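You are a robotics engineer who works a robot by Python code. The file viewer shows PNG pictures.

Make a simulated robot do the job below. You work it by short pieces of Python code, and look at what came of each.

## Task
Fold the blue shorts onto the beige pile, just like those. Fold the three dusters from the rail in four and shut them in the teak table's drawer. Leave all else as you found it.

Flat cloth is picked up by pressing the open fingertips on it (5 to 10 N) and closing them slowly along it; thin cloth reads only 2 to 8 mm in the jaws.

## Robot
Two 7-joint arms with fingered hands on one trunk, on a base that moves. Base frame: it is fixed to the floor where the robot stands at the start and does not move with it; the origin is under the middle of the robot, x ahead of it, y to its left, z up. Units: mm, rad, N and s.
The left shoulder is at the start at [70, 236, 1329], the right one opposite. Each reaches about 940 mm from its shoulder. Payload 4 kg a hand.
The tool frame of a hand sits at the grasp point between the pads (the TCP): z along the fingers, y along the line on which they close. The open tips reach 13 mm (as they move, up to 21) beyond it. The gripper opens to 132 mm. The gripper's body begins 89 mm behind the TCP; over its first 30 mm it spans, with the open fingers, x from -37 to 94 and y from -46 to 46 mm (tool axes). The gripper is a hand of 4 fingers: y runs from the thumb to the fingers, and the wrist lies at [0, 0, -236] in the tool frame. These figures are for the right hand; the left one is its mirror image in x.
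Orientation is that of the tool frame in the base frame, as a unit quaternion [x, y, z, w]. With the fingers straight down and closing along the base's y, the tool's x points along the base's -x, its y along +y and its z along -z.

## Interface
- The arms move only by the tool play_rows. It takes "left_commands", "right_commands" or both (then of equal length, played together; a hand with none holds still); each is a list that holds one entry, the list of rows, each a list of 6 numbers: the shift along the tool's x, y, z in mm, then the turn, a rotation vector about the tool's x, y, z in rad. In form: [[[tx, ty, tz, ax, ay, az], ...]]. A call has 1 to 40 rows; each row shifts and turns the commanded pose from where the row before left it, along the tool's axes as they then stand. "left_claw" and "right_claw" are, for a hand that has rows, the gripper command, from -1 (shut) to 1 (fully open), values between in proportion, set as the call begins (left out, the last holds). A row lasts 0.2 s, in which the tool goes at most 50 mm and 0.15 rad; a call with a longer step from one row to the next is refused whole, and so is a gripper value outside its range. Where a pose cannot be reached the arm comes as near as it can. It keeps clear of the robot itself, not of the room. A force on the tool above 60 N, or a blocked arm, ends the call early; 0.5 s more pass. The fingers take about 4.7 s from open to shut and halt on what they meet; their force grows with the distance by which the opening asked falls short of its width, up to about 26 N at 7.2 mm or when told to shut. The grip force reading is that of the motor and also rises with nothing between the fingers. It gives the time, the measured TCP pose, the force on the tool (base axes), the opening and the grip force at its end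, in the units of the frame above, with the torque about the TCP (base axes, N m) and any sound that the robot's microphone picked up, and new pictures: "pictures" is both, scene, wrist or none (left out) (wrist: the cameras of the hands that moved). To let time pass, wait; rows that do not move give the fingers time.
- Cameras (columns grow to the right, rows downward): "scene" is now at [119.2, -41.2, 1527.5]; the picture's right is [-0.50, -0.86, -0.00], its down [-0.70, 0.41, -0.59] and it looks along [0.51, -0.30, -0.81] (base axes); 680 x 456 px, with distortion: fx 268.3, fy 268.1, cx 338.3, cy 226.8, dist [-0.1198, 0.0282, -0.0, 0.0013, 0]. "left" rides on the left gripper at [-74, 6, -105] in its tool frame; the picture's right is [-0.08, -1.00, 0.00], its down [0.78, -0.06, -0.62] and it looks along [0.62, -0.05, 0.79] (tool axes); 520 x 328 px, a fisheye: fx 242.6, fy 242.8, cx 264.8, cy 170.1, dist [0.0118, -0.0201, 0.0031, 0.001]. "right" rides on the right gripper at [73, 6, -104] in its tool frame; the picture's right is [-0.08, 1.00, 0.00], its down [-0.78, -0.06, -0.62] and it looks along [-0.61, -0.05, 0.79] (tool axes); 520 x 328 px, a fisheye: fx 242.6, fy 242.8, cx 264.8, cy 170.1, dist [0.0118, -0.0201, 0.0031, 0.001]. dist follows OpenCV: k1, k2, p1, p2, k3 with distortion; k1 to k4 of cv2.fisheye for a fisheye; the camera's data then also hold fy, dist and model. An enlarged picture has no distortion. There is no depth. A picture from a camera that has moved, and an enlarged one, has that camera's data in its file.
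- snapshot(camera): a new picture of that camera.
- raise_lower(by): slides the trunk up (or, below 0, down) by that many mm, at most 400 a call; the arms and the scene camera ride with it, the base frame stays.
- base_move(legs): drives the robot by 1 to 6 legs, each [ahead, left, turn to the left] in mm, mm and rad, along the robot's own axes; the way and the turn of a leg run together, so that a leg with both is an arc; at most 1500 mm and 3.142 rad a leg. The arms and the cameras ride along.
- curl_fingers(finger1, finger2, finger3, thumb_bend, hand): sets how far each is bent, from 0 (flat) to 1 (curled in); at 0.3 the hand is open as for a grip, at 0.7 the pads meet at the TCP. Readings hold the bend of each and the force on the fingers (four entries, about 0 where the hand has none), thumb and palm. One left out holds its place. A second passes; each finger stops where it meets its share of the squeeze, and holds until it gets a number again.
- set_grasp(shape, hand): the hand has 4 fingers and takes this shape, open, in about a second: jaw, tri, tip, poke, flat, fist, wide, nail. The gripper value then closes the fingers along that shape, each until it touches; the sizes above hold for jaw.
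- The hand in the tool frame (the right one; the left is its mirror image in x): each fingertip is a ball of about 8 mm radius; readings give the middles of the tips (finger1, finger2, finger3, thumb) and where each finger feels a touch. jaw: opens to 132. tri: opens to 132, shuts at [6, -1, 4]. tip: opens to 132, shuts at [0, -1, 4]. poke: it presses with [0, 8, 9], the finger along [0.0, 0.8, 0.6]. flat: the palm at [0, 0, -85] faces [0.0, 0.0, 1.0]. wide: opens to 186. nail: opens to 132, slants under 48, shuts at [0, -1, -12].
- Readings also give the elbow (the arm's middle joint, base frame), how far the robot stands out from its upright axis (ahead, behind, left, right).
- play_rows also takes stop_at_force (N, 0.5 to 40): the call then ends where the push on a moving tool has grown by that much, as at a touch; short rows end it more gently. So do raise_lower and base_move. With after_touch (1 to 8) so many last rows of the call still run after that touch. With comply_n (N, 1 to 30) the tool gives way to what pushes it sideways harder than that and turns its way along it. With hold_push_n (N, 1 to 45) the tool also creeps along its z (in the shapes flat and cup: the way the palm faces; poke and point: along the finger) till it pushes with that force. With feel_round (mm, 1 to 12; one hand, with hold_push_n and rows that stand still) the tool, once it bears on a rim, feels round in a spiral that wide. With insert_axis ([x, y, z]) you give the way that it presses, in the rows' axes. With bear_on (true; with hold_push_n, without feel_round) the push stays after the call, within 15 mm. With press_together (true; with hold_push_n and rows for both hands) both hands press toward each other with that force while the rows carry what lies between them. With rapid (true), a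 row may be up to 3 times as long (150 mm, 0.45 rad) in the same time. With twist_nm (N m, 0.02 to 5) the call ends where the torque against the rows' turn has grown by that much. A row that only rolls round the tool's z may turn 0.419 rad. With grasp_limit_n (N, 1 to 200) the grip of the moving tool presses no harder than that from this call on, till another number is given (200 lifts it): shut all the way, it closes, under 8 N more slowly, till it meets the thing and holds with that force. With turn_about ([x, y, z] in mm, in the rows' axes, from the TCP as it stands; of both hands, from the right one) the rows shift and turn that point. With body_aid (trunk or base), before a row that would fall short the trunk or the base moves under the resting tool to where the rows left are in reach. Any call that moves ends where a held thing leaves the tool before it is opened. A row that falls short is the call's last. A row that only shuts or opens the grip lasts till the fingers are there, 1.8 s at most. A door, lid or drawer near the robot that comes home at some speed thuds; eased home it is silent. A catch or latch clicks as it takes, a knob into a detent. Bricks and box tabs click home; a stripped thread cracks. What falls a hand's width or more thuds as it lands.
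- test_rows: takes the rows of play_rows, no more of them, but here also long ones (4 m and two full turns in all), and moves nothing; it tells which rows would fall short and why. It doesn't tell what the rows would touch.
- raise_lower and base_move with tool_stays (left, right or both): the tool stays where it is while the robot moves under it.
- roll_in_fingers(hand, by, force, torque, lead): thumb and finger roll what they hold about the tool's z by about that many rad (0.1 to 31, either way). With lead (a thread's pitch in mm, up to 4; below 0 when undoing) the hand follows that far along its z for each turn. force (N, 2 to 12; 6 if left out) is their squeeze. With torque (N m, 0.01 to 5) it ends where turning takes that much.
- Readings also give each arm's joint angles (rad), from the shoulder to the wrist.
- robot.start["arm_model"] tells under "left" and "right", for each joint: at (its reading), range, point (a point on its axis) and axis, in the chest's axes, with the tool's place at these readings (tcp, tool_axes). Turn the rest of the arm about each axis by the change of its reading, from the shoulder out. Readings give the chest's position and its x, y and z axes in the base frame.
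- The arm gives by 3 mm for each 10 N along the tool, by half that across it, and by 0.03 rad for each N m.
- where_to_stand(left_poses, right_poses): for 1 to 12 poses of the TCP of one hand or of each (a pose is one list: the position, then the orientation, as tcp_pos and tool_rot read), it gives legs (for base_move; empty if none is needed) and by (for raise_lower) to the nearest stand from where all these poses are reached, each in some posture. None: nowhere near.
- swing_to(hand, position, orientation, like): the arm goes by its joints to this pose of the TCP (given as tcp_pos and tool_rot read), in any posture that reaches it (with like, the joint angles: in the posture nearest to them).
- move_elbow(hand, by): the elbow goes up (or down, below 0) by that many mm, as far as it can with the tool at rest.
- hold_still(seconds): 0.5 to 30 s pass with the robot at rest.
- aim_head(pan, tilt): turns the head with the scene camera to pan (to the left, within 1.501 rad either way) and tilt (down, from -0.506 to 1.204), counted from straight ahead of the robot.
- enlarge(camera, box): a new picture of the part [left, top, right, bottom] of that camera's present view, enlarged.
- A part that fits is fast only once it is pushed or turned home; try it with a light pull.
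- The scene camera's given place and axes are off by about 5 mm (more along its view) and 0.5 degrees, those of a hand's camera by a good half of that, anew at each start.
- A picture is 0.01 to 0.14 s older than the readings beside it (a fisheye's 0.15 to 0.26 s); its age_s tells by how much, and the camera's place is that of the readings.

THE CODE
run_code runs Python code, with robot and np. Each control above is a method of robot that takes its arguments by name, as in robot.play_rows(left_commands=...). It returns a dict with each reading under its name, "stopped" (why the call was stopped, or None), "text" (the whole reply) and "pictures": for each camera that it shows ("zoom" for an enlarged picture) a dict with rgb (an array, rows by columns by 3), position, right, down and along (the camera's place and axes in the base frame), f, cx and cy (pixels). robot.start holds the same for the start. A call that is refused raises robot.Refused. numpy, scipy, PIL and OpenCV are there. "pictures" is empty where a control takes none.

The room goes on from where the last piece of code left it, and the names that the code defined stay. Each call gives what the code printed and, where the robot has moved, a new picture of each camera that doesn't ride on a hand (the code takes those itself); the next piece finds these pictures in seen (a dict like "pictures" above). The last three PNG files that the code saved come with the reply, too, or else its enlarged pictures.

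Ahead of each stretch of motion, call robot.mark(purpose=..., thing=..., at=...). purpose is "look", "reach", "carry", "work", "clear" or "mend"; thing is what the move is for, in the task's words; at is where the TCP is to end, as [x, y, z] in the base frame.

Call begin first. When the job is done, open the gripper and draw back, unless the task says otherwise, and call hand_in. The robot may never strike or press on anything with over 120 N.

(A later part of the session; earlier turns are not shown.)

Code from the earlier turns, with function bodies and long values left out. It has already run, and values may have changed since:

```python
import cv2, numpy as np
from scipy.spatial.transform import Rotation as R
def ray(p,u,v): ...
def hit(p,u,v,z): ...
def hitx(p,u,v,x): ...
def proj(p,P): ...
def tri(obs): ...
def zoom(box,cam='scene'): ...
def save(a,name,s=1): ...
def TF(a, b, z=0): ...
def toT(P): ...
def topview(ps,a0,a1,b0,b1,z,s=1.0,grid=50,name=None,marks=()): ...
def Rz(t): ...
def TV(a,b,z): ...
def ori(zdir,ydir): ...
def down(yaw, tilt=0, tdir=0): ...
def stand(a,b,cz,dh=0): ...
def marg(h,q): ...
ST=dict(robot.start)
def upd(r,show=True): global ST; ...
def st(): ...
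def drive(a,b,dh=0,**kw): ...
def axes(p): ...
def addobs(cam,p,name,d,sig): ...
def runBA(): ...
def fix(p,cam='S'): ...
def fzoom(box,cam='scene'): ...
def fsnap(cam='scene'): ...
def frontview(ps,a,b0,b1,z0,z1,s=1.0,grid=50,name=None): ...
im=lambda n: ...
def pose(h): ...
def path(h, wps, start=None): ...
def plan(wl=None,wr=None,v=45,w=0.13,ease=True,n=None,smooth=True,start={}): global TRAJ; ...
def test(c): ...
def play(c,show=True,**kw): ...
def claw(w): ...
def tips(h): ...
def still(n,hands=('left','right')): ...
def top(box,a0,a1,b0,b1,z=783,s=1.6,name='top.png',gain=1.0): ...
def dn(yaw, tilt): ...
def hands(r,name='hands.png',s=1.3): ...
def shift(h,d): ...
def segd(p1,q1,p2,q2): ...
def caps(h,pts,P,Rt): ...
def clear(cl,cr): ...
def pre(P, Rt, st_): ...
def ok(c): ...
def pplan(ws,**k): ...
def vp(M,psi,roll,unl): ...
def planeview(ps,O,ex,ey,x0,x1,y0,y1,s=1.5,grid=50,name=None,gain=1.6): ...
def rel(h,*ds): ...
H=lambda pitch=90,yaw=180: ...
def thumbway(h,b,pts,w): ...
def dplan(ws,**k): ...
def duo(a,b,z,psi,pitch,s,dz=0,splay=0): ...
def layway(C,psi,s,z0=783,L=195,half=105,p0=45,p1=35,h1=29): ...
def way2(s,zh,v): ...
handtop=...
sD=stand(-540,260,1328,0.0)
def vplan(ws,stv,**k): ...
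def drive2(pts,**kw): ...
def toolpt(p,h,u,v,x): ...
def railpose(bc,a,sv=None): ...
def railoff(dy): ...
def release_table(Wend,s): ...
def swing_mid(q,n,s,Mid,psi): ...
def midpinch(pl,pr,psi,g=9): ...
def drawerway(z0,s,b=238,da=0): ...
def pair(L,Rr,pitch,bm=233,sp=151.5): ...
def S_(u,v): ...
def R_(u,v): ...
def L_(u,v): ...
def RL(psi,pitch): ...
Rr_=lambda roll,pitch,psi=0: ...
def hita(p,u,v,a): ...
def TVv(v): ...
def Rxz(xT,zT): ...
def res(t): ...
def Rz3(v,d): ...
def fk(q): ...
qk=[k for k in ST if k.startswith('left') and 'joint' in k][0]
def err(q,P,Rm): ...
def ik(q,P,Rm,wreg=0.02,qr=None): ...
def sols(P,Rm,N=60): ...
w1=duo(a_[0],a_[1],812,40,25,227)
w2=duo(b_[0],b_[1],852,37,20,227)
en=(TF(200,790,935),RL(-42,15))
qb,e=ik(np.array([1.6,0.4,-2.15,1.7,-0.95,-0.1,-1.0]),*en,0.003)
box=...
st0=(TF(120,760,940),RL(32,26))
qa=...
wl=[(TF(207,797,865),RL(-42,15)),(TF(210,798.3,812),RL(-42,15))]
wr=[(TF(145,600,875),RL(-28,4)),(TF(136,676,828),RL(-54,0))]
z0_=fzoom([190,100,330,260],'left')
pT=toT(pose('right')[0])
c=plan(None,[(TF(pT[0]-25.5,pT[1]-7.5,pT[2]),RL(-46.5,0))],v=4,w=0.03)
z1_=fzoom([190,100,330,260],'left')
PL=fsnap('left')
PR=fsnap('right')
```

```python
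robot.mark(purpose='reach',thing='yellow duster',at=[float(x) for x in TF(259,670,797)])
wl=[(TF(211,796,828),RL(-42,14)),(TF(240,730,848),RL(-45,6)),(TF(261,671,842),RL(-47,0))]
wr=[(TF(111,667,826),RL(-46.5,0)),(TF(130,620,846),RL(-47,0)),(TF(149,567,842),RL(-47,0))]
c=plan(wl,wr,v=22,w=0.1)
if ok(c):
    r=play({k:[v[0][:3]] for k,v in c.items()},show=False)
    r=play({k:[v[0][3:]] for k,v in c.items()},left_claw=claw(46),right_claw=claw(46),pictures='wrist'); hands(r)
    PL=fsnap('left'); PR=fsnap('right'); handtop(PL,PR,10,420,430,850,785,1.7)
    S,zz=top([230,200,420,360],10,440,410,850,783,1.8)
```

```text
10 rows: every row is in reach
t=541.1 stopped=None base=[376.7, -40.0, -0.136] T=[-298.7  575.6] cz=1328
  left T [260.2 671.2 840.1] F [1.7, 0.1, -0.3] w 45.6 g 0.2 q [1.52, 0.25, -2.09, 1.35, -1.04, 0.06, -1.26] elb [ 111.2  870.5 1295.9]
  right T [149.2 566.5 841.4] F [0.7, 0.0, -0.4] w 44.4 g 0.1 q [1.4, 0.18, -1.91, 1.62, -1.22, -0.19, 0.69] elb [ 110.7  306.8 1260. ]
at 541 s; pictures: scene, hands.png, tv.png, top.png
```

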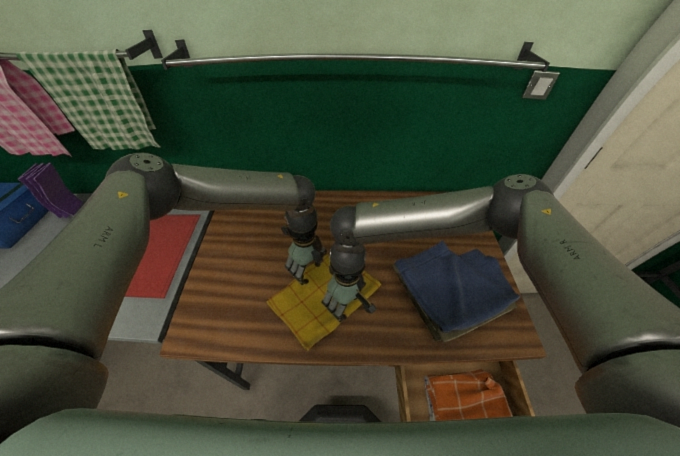

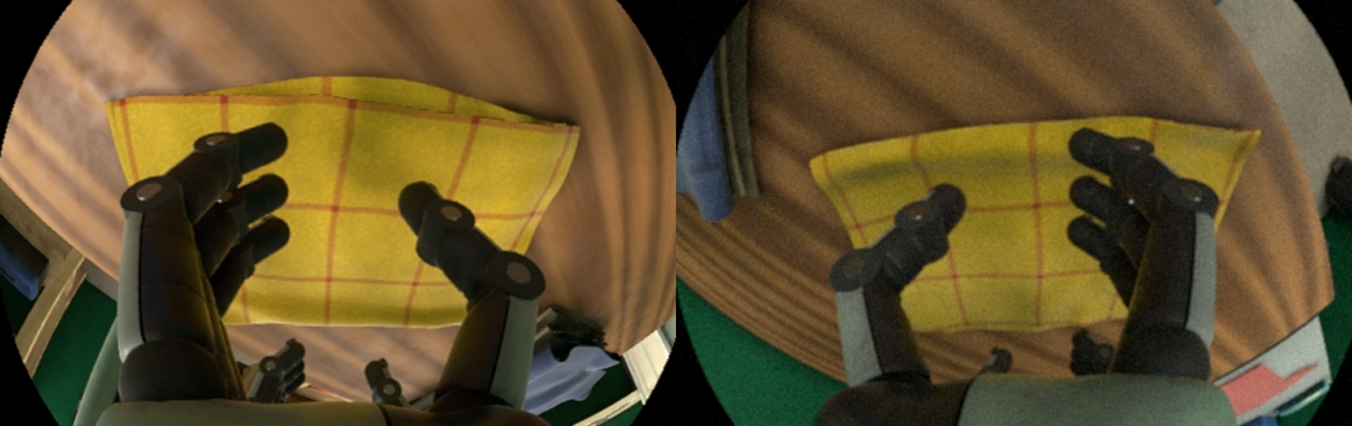

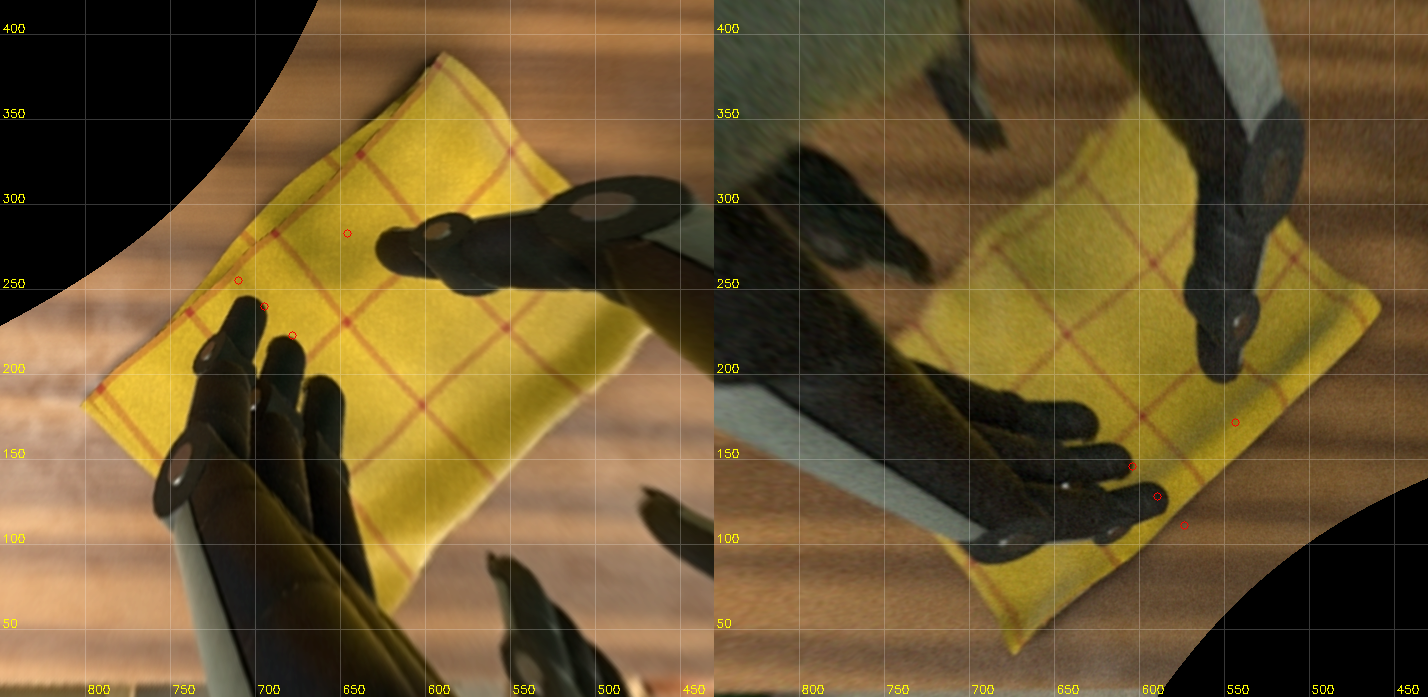

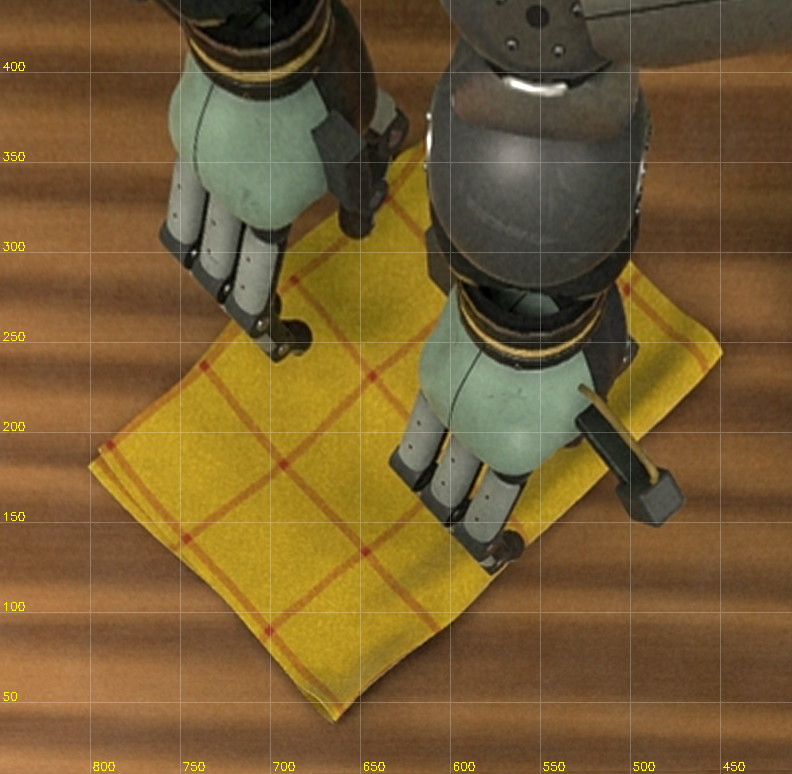

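```python
r=midpinch((261,675),(147.5,572.5),-48,g=12)
zl=fzoom([200,50,380,220],'left'); zr=fzoom([150,50,330,220],'right')
save(np.clip(np.hstack([zl['rgb'],zr['rgb']])*1.5,0,255).astype(np.uint8),'z.png',1.6)
S,zz=top([230,200,420,360],10,440,410,850,783,1.8)
```

```text
5 rows: every row is in reach
t=544.1 stopped=None base=[376.7, -40.0, -0.136] T=[-298.7  575.6] cz=1328
  left T [262.1 674.9 796.7] F [1.3, 0.3, 8.7] w 46.8 g 0.1 q [1.44, 0.21, -2.13, 1.24, -0.98, 0.06, -1.33] elb [ 110.   857.3 1266.9]
  right T [147.2 572.7 795.7] F [0.4, -0.1, 8.6] w 45.6 g 0.0 q [1.33, 0.14, -1.96, 1.51, -1.12, -0.22, 0.64] elb [ 105.   318.8 1233.1]
[[242.  698.3 791.7]
 [283.2 650.9 793.5]] [[127.2 596.7 790.4]
 [169.  549.3 791.4]]
t=549.2 stopped=None base=[376.7, -40.0, -0.136] T=[-298.7  575.6] cz=1328
  left T [261.1 674.2 796.4] F [-2.0, -0.1, 10.7] w 0.0 g 12.0 q [1.44, 0.21, -2.13, 1.24, -0.98, 0.05, -1.33] elb [ 109.6  858.9 1267. ]
  right T [148.1 573.3 795.9] F [2.6, 1.0, 6.4] w 0.0 g 11.6 q [1.33, 0.14, -1.96, 1.51, -1.12, -0.22, 0.64] elb [ 104.9  320.1 1232.9]
at 549 s; pictures: scene, h0.png, z.png, top.png
```

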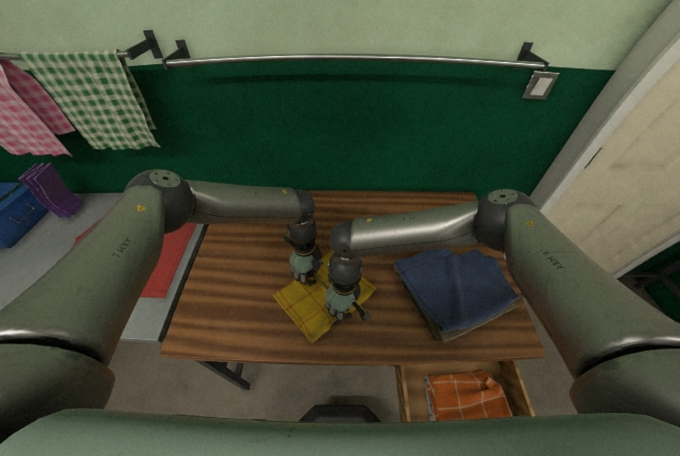

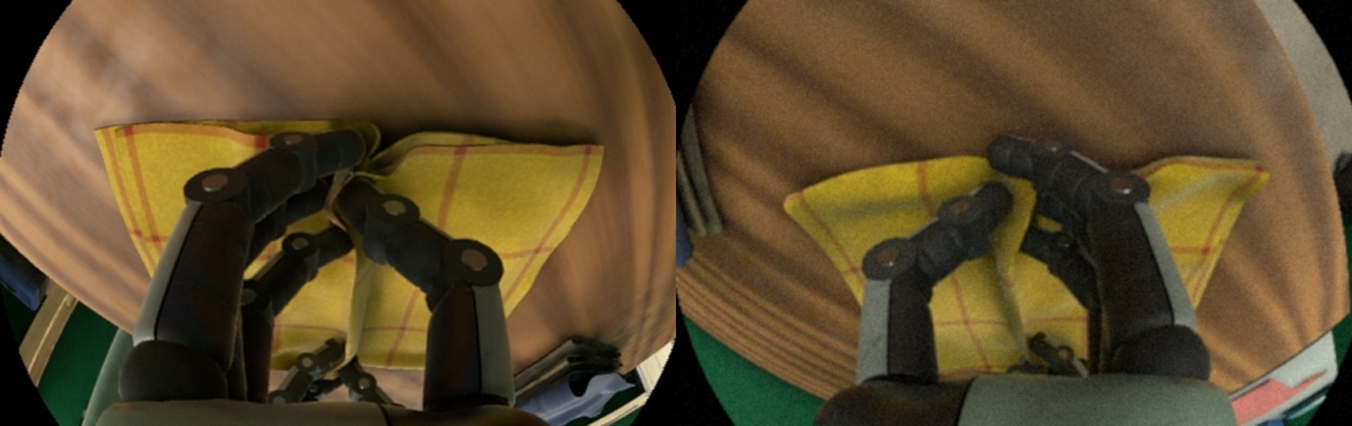

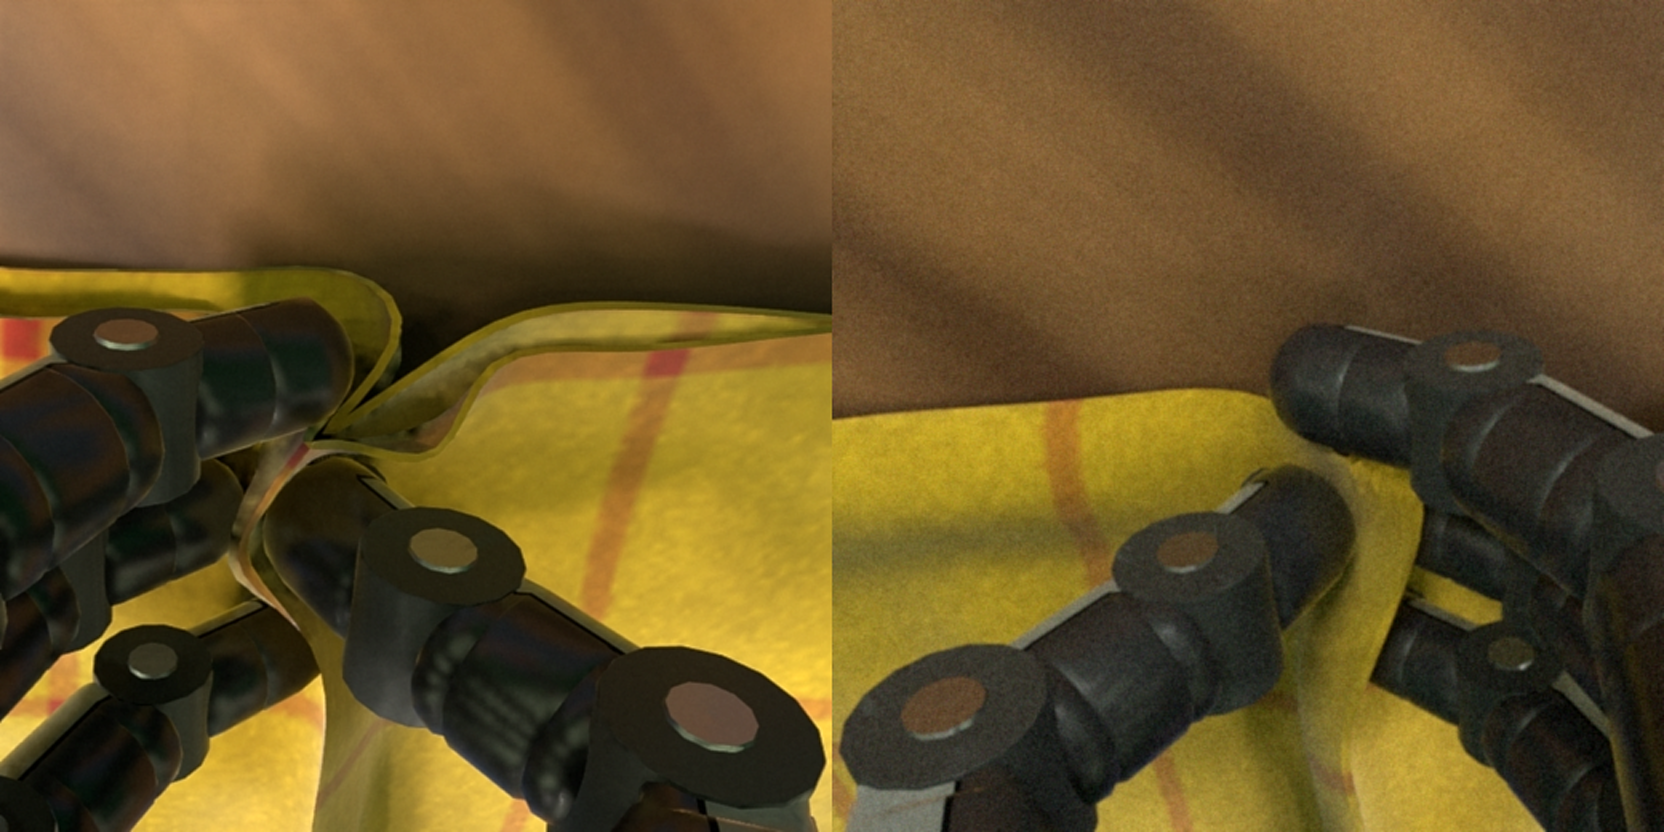

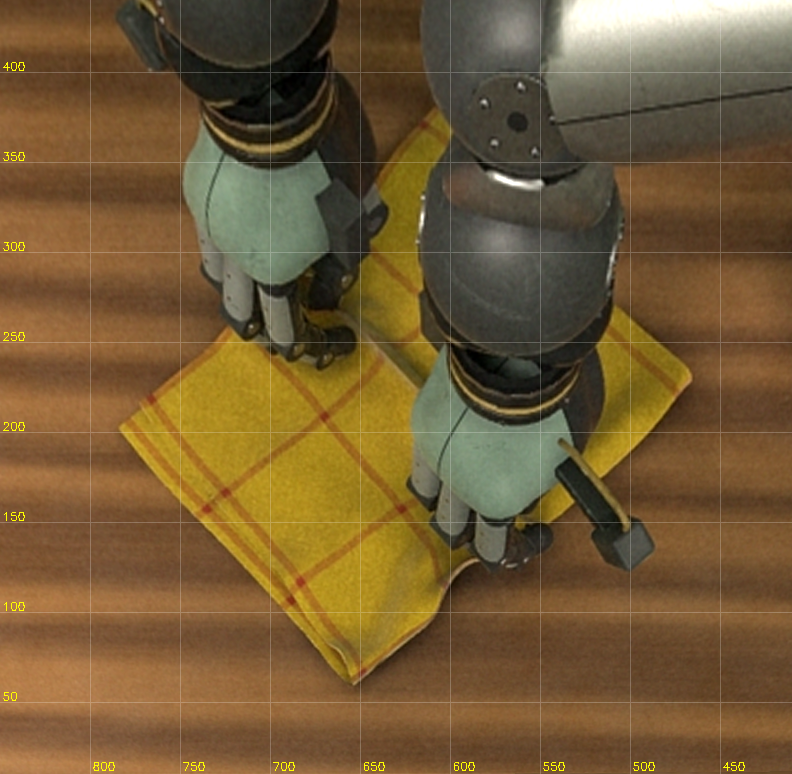

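```python
import inspect
robot.mark(purpose="carry",thing="yellow duster",at=[float(x) for x in TF(-179,309,722)])
c=plan(rel('left',(0,0,55)),rel('right',(0,0,55)),v=12)
if ok(c):
    r=play(c,pictures='wrist'); hands(r)
    zz=fzoom([250,100,470,260]); save(zz['rgb'],'z.png')
```

```text
7 rows: every row is in reach
t=551.1 stopped=None base=[376.7, -40.0, -0.136] T=[-298.7  575.6] cz=1328
  left T [261.1 674.1 848.5] F [-0.2, -1.2, -0.2] w 0.0 g 12.3 q [1.54, 0.26, -2.08, 1.37, -1.05, 0.06, -1.28] elb [ 110.4  875.6 1300.9]
  right T [148.2 572.4 847.5] F [2.0, 1.1, -0.9] w 0.0 g 12.2 q [1.41, 0.18, -1.9, 1.63, -1.22, -0.18, 0.71] elb [ 111.3  310.  1261.9]
at 552 s; pictures: scene, hands.png, z.png
```

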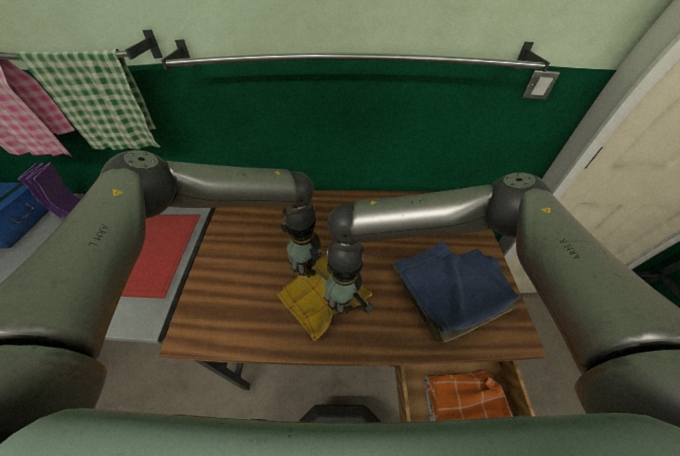

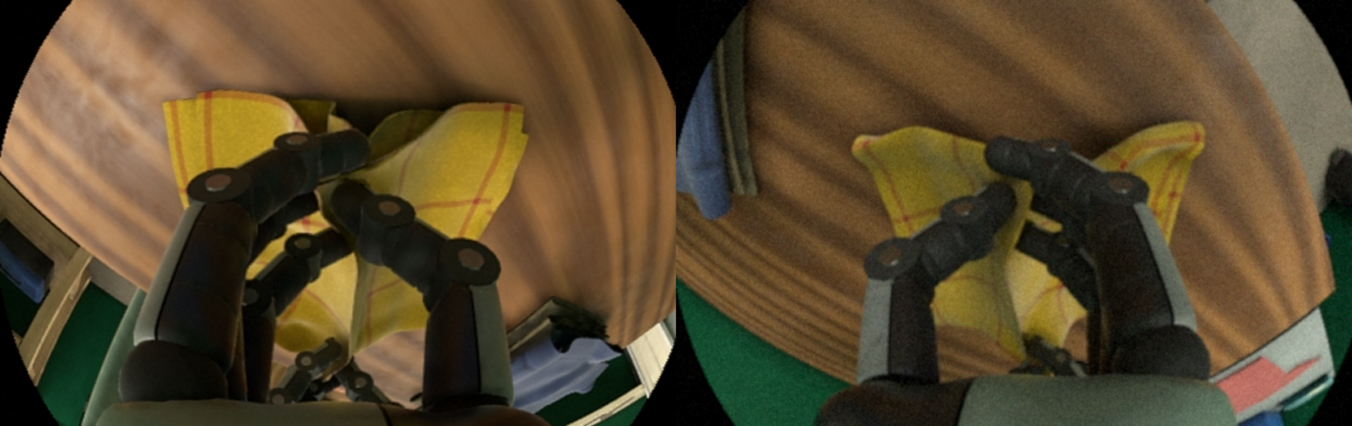

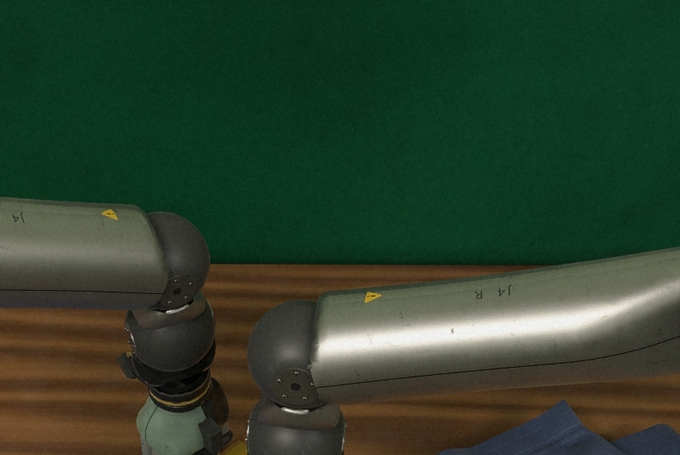

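```python
s=150.5
up=[duo(210,622,915,-45,0,s),duo(205,600,950,-25,5,s)]
l2,r2=vplan([(-45,234,965,0,12,s)],sD)
c=plan([x[0] for x in up]+l2,[x[1] for x in up]+r2,v=24,w=0.09)
print([toT(x[0]).round() for x in l2],[toT(x[0]).round() for x in r2])
if ok(c):
    r=play(c,pictures='wrist'); hands(r)
    zz=fzoom([250,200,470,360]); save(zz['rgb'],'z.png')
```

```text
[array([196., 628., 965.])] [array([197., 477., 965.])]
14 rows: every row is in reach
t=554.8 stopped=None base=[376.7, -40.0, -0.136] T=[-298.7  575.6] cz=1328
  left T [196.7 628.3 965. ] F [1.3, -2.4, 0.0] w 0.0 g 12.0 q [1.7, 0.32, -1.91, 1.91, -1.26, -0.19, 0.0] elb [ 107.1  892.  1362.8]
  right T [197.2 477.2 964.1] F [1.2, 2.1, -0.5] w 0.0 g 12.1 q [1.81, 0.42, -2.05, 1.99, -1.13, -0.16, -0.05] elb [  93.5  223.6 1390.9]
at 555 s; pictures: scene, hands.png, z.png
```

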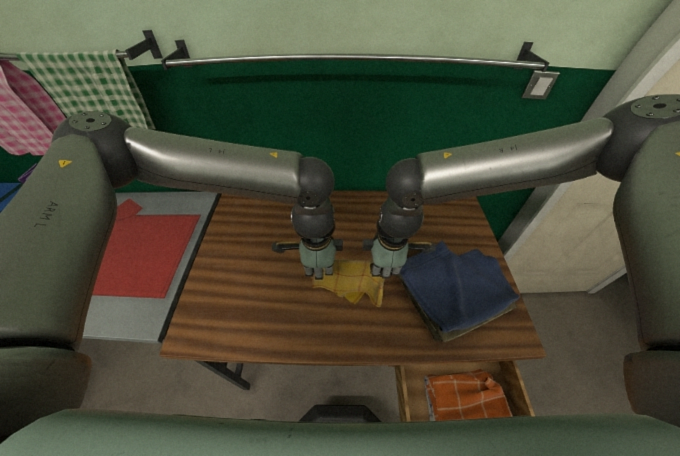

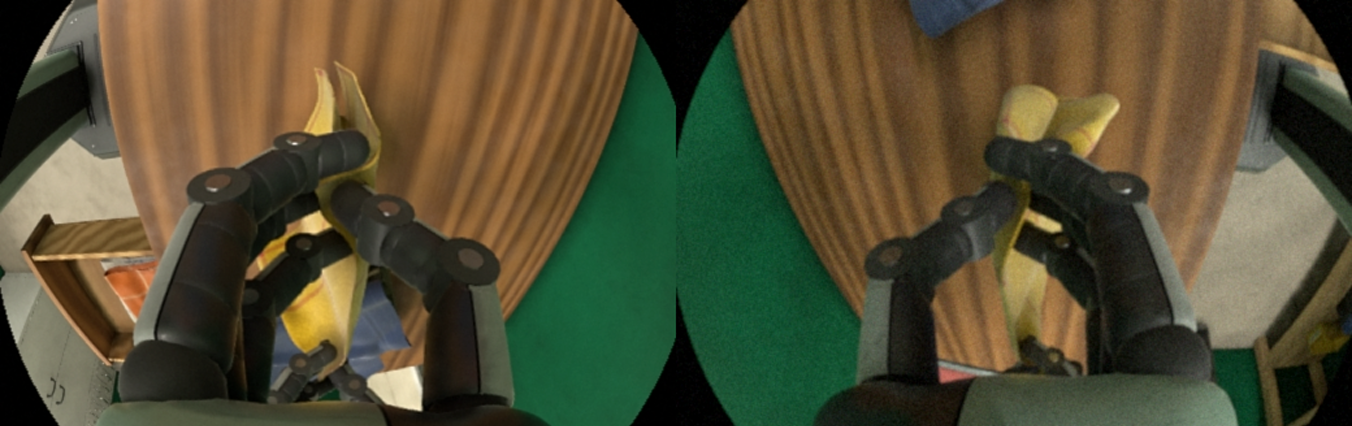

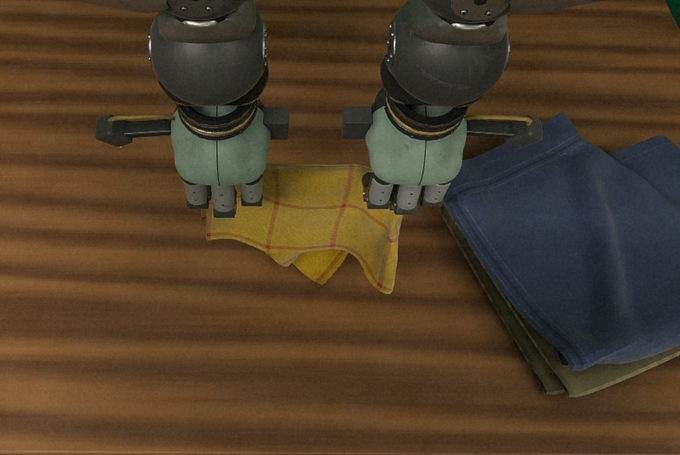

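```python
zz=fzoom([300,245,400,315]); save(np.clip(zz['rgb']*1.5,0,255),'z.png',1.5)
zl=fzoom([170,20,350,300],'left'); zr=fzoom([190,20,380,300],'right')
print(zl['rgb'].shape,zr['rgb'].shape)
save(np.clip(zl['rgb']*1.4,0,255),'zl.png',1.6);save(np.clip(zr['rgb']*1.4,0,255),'zr.png',1.6)
```

```text
(520, 520, 3) (520, 520, 3)
at 555 s; pictures: z.png, zl.png, zr.png
```

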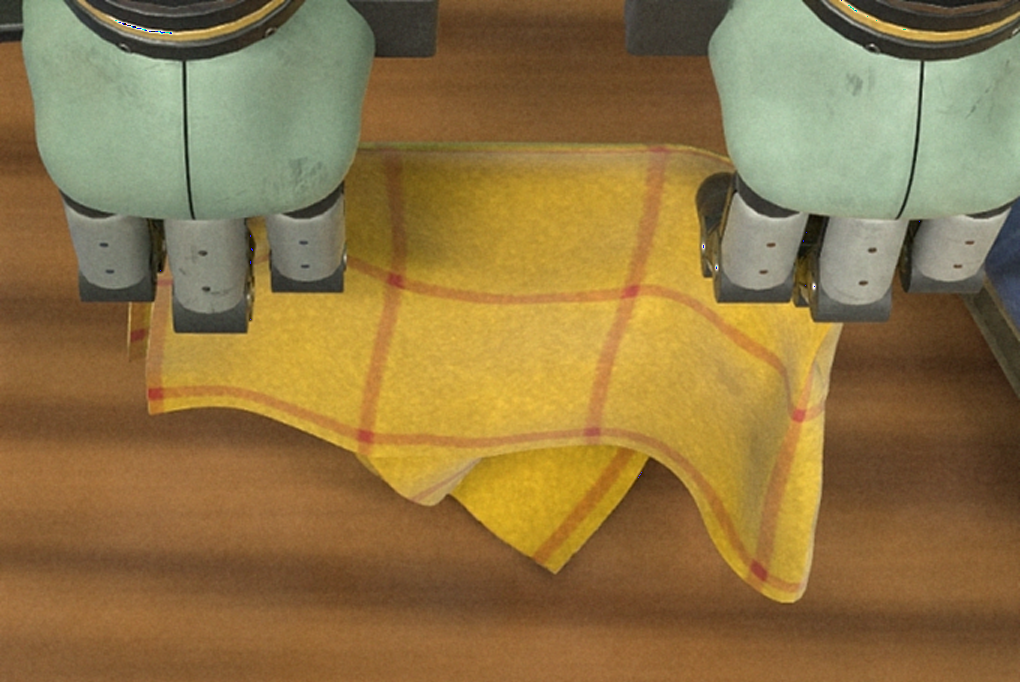

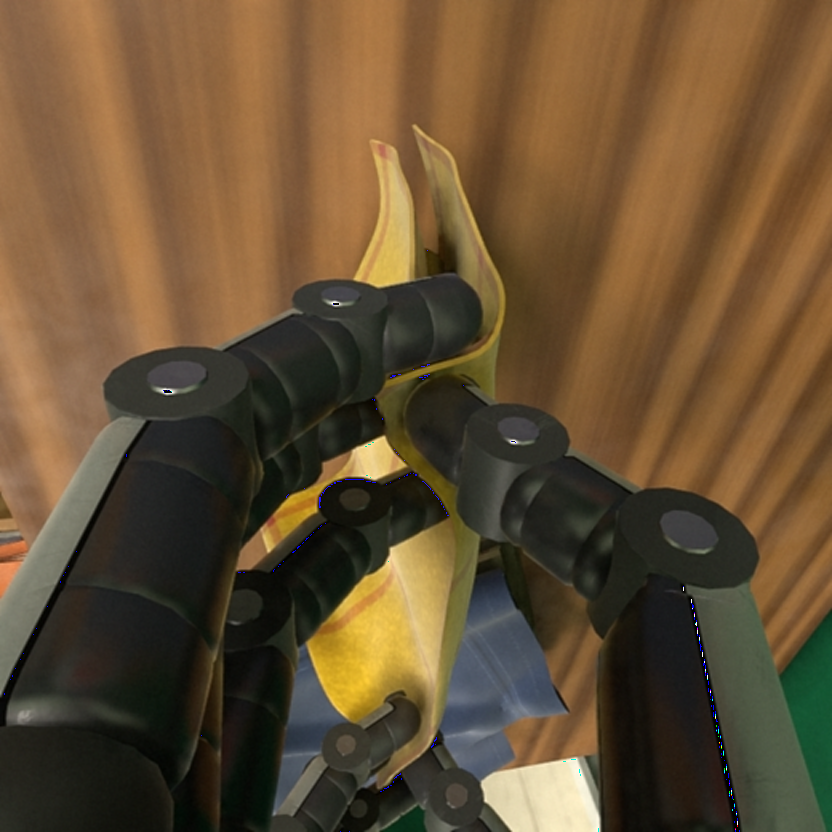

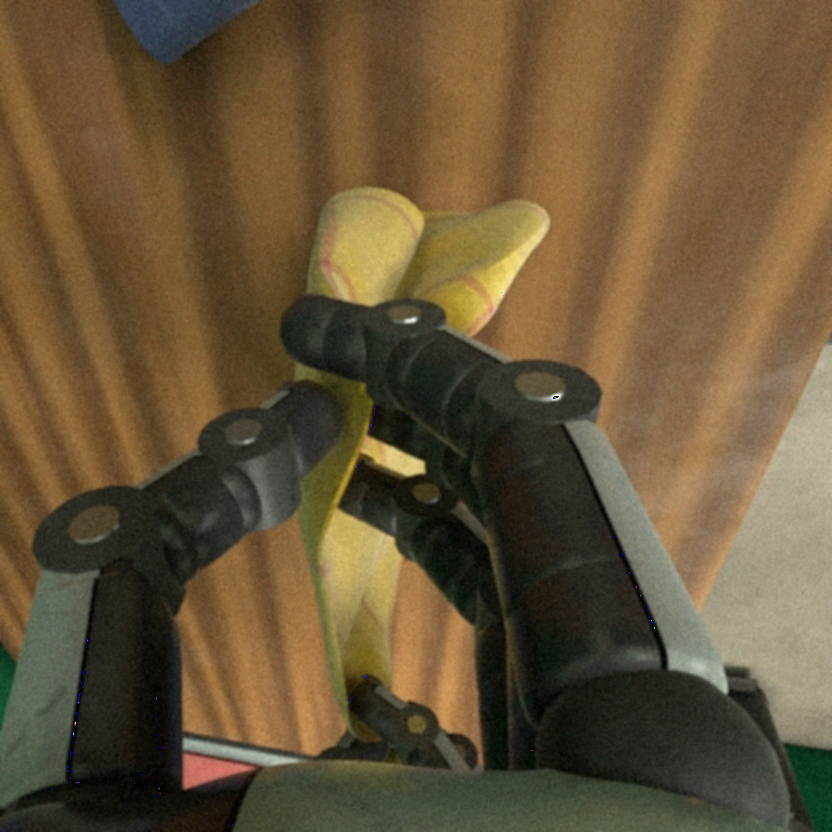

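```python
print(ST['left_fingertips'],ST['right_fingertips'])
def tiltR(psi,rho,pitch=0):
    Ra=R.from_rotvec(TV(1,0,0)*np.radians(-rho)).as_matrix()
    return Rz(np.radians(psi))@Ra@RL(0,pitch)
def tilt(a,b,z,psi,rho,s,pitch=0):
    Rm=tiltR(psi,rho,pitch); m=TF(a,b,z)
    return (m-Rm[:,0]*s/2,Rm),(m+Rm[:,0]*s/2,Rm)
def tplan(ws,**k):
    w=[tilt(*x) for x in ws]; return plan([x[0] for x in w],[x[1] for x in w],**k)
x=tilt(197,553,965,0,0,150.5,12); print(toT(x[0][0]),toT(x[1][0]), np.abs(x[0][1]-pose('left')[1]).max())
for psi,a,b,z in[(60,330,520,1020),(75,330,540,1020),(90,330,560,1020),(45,300,480,1020),(75,380,540,1050),(75,280,540,1000)]:
    ws=[(197+(a-197)*0.45,553+(b-553)*0.45,965+(z-965)*0.45,psi*0.5,35,150,5),(a,b,z,psi,85,150,0)]
    c=tplan(ws,v=30,w=0.11); print(psi,a,b,z,end=' '); ok(c)
```

```text
[[-22.8, -0.8, 2.8], [0.4, 13.9, 6.2], [23.1, -2.3, 3.9], [-0.6, -4.4, 1.5]] [[22.3, -2.9, 2.2], [-0.1, 9.6, 5.5], [-22.9, 2.4, 4.1], [0.5, -9.1, 2.1]]
[197.  628.2 965. ] [197.  477.8 965. ] 0.005303081694467183
60 330 520 1020 18 rows: right hand would fall short: row 13, 14, 15, 16, 17 (row 13: the arm would meet the robot's body; short by 9.0 mm and 0.105 rad; the last pose is in reach with the trunk moved by -550.0 mm; with body_aid the robot looks for a place from which the rows are in reach)
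75 330 540 1020 20 rows: right hand would fall short: row 16, 17, 18, 19 (row 16: the arm would meet the robot's body; short by 8.0 mm and 0.105 rad; the last pose is in reach with the trunk moved by -250.0 mm; with body_aid the robot looks for a place from which the rows are in reach)
90 330 560 1020 21 rows: left hand would fall short: row 19, 20 (row 19: joint 3, 5 at its end (1 is at the shoulder); short by 14.0 mm and 0.105 rad; another posture of the arm reaches the last pose; with body_aid the robot looks for a place from which the rows are in reach)
45 300 480 1020 17 rows: right hand would fall short: row 12, 13, 14, 15, 16 (row 12: the arm would meet the robot's body; short by 9.0 mm and 0.105 rad; the last pose is in reach with the trunk moved by -700.0 mm; with body_aid the robot looks for a place from which the rows are in reach)
75 380 540 1050 20 rows: right hand would fall short: row 18, 19, 20 (row 18: the arm would meet the robot's body; short by 9.0 mm and 0.087 rad; the last pose is in reach with the trunk moved by -250.0 mm; with body_aid the robot looks for a place from which the rows are in reach)
75 280 540 1000 20 rows: right hand would fall short: row 15, 16, 17, 18, 19 (row 15: the arm would meet the robot's body; short by 6.0 mm and 0.105 rad; another posture of the arm reaches the last pose; with body_aid the robot looks for a place from which the rows are in reach)
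at 555 s; pictures: scene
```

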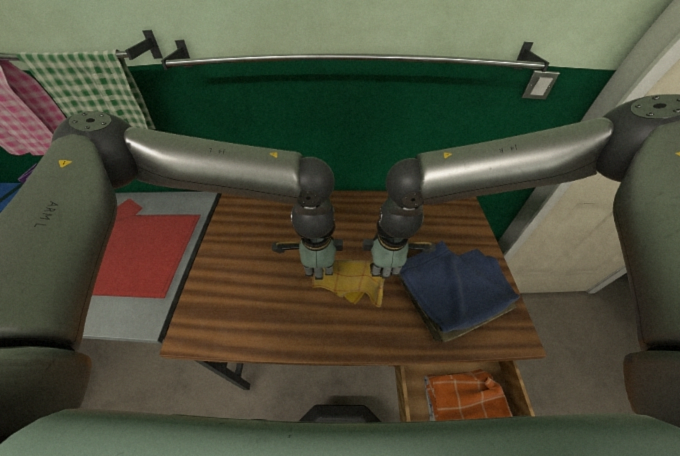

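```python
def okq(c):
    r=robot.test_rows(**{k:[v[0][:40]] for k,v in c.items()}); t=r['text'].split('\n')[0]
    return t.startswith('every row is in reach'),t
import itertools,time
t0=time.time(); res=[]
for psi,a,b,z in itertools.product((60,80,100),(300,400),(500,600),(1020,1130,1230)):
    ws=[(197+(a-197)*0.5,553+(b-553)*0.5,965+(z-965)*0.5,psi*0.55,40,150,5),(a,b,z,psi,85,150,0)]
    c=tplan(ws,v=35,w=0.12); g,t=okq(c); n=len(c['left_commands'][0])
    print(psi,a,b,z,n,g,'' if g else t[:130])
print(time.time()-t0)
```

```text
60 300 500 1020 17 False right hand would fall short: row 12, 13, 14, 15, 16 (row 12: the arm would meet the robot's body; short by 3.0 mm and 0.035 rad; t
60 300 500 1130 17 False right hand would fall short: row 12, 13, 14, 15, 16, 17 (row 12: the arm would meet the robot's body; short by 8.0 mm and 0.052 ra
60 300 500 1230 17 False right hand would fall short: row 12, 13, 14, 15, 16, 17 (row 12: the arm would meet the robot's body; short by 5.0 mm and 0.035 ra
60 300 600 1020 17 False right hand would fall short: row 10, 11, 12, 13, 14, 15, 16, 17 (row 10: the arm would meet the robot's body; short by 5.0 mm and 
60 300 600 1130 17 False right hand would fall short: row 10, 11, 12, 13, 14, 15, 16, 17 (row 10: the arm would meet the robot's body; short by 9.0 mm and 
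60 300 600 1230 17 False right hand would fall short: row 10, 11, 12, 13, 14, 15, 16, 17 (row 10: the arm would meet the robot's body; short by 12.0 mm and
60 400 500 1020 17 False right hand would fall short: row 14, 15, 16, 17 (row 14: the arm would meet the robot's body; short by 9.0 mm and 0.087 rad; the l
60 400 500 1130 17 False right hand would fall short: row 14, 15, 16, 17 (row 14: the arm would meet the robot's body; short by 11.0 mm and 0.07 rad; the l
60 400 500 1230 17 False right hand would fall short: row 14, 15, 16, 17 (row 14: the arm would meet the robot's body; short by 11.0 mm and 0.052 rad; the 
60 400 600 1020 17 False right hand would fall short: row 11, 12, 13, 14, 15, 16, 17 (row 11: the arm would meet the robot's body; short by 14.0 mm and 0.1
60 400 600 1130 17 False right hand would fall short: row 11, 12, 13, 14, 15, 16, 17 (row 11: the arm would meet the robot's body; short by 20.0 mm and 0.1
60 400 600 1230 17 False right hand would fall short: row 10, 11, 12, 13, 14, 15, 16, 17 (row 10: the arm would meet the robot's body; short by 8.0 mm and 
80 300 500 1020 19 False right hand would fall short: row 15, 16, 17, 18 (row 15: the arm would meet the robot's body; short by 3.0 mm and 0.052 rad; anoth
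80 300 500 1130 19 False right hand would fall short: row 16, 17, 18, 19 (row 16: the arm would meet the robot's body; short by 5.0 mm and 0.035 rad; anoth
80 300 500 1230 19 True 
80 300 600 1020 19 False right hand would fall short: row 14, 15, 16, 17, 18, 19 (row 14: the arm would meet the robot's body; short by 10.0 mm and 0.105 r
80 300 600 1130 19 False right hand would fall short: row 14, 15, 16, 17, 18, 19 (row 14: the arm would meet the robot's body; short by 11.0 mm and 0.087 r
80 300 600 1230 19 False right hand would fall short: row 14, 15, 16, 17, 18, 19 (row 14: the arm would meet the robot's body; short by 5.0 mm and 0.035 ra
80 400 500 1020 19 True 
80 400 500 1130 19 True 
80 400 500 1230 19 True 
80 400 600 1020 19 True 
80 400 600 1130 19 True 
80 400 600 1230 19 True 
100 300 500 1020 21 False right hand would fall short: row 19, 20 (row 19: joint 3, 5 at its end (1 is at the shoulder); short by 4.0 mm and 0.105 rad; anot
100 300 500 1130 21 False left hand would fall short: row 15, 17, 18, 19, 20, 21 (row 15: the arm would meet the other arm; short by 7.0 mm and 0.07 rad; th
100 300 500 1230 21 False left hand would fall short: row 15, 16, 17, 18, 19, 20, 21 (row 15: the arm would meet the other arm; short by 14.0 mm and 0.105 r
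100 300 600 1020 21 False right hand would fall short: row 18, 19, 20, 21 (row 18: the arm would meet the robot's body; short by 7.0 mm and 0.087 rad; anoth
100 300 600 1130 21 False left hand would fall short: row 14 (row 14: the arm would meet the other arm; short by 9.0 mm and 0.105 rad; another posture of th
100 300 600 1230 21 False left hand would fall short: row 15, 16, 20, 21 (row 15: the arm would meet the other arm; short by 15.0 mm and 0.105 rad; another 
100 400 500 1020 21 False right hand would fall short: row 20 (row 20: joint 3 at its end (1 is at the shoulder); short by 4.0 mm and 0.087 rad; another pos
100 400 500 1130 21 True 
100 400 500 1230 21 False left hand would fall short: row 20, 21 (row 20: the arm would meet the robot's body; short by 18.0 mm and 0.087 rad; the last pose
100 400 600 1020 21 True 
100 400 600 1130 21 True 
100 400 600 1230 21 False left hand would fall short: row 17, 18 (row 17: the arm would meet the other arm; short by 21.0 mm and 0.105 rad; another posture 
10.820376634597778
at 555 s; pictures: scene
```

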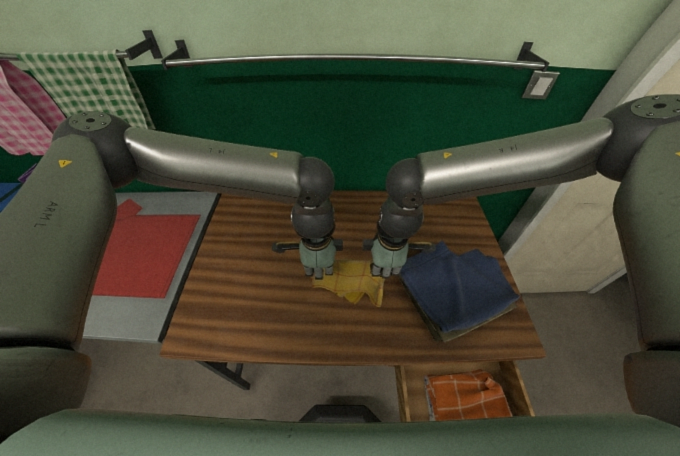

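```python
S=fsnap()
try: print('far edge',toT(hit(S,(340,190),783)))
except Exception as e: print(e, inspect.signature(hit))
psi,a,b,z=82,395,560,1060
ws=[(197+(a-197)*0.5,553+(b-553)*0.5,965+(z-965)*0.5,psi*0.55,40,150,5),(a,b,z,psi,82,149,0)]
c=tplan(ws,v=30,w=0.10)
if ok(c):
    robot.mark(purpose="mend",thing="yellow duster",at=[float(x) for x in tilt(*ws[-1])[0][0]])
    r=play(c,pictures='wrist'); hands(r)
```

```text
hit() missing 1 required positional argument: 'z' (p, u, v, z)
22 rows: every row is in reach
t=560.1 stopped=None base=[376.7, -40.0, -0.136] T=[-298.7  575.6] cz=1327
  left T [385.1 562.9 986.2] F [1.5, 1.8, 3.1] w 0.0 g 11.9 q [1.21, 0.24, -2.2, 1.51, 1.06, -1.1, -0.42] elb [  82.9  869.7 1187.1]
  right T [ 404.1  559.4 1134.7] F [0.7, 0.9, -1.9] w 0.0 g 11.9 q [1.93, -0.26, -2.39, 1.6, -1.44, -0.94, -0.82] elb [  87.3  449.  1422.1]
at 560 s; pictures: scene, hands.png
```

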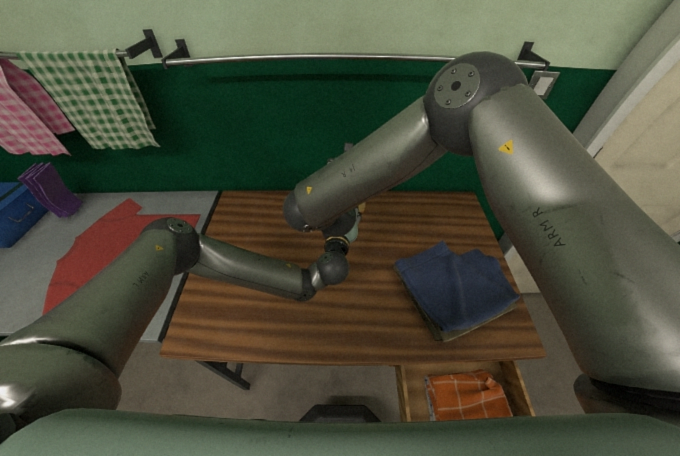

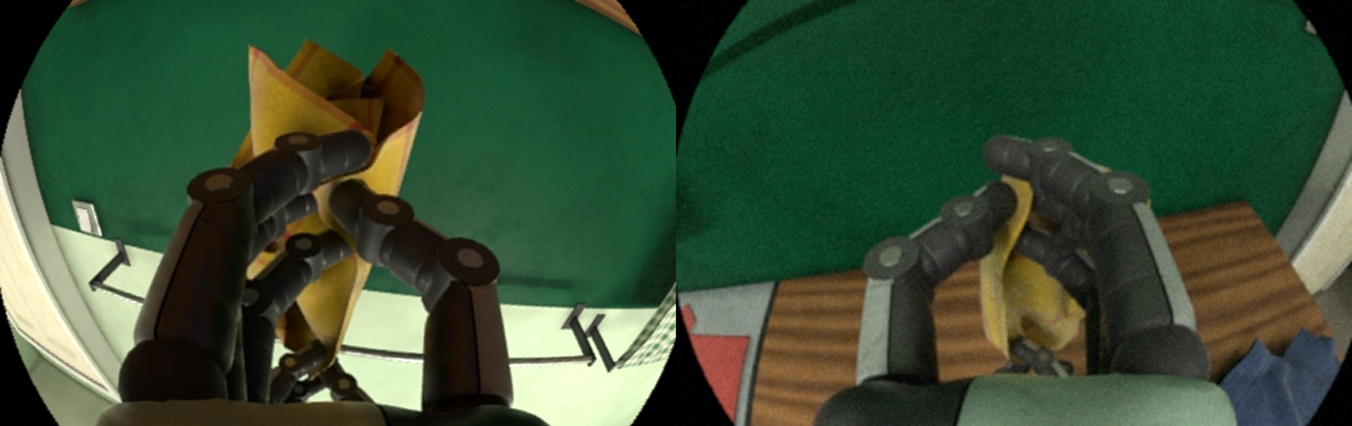

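```python
zl=fzoom([170,15,345,190],'left'); zl2=fzoom([160,120,340,300],'left'); zr=fzoom([200,120,360,290],'right')
def br(a,g=0.7,k=1.25): return np.clip(255*(a/255.)**g*k,0,255)
def sv(a,n,s=1.8): save(np.clip(cv2.resize(br(a),None,fx=s,fy=s,interpolation=cv2.INTER_LINEAR),0,255),n)
sv(zl['rgb'],'zl.png'); sv(zl2['rgb'],'zl2.png'); sv(zr['rgb'],'zr.png')
```

```text
at 562 s; pictures: zl.png, zl2.png, zr.png
```

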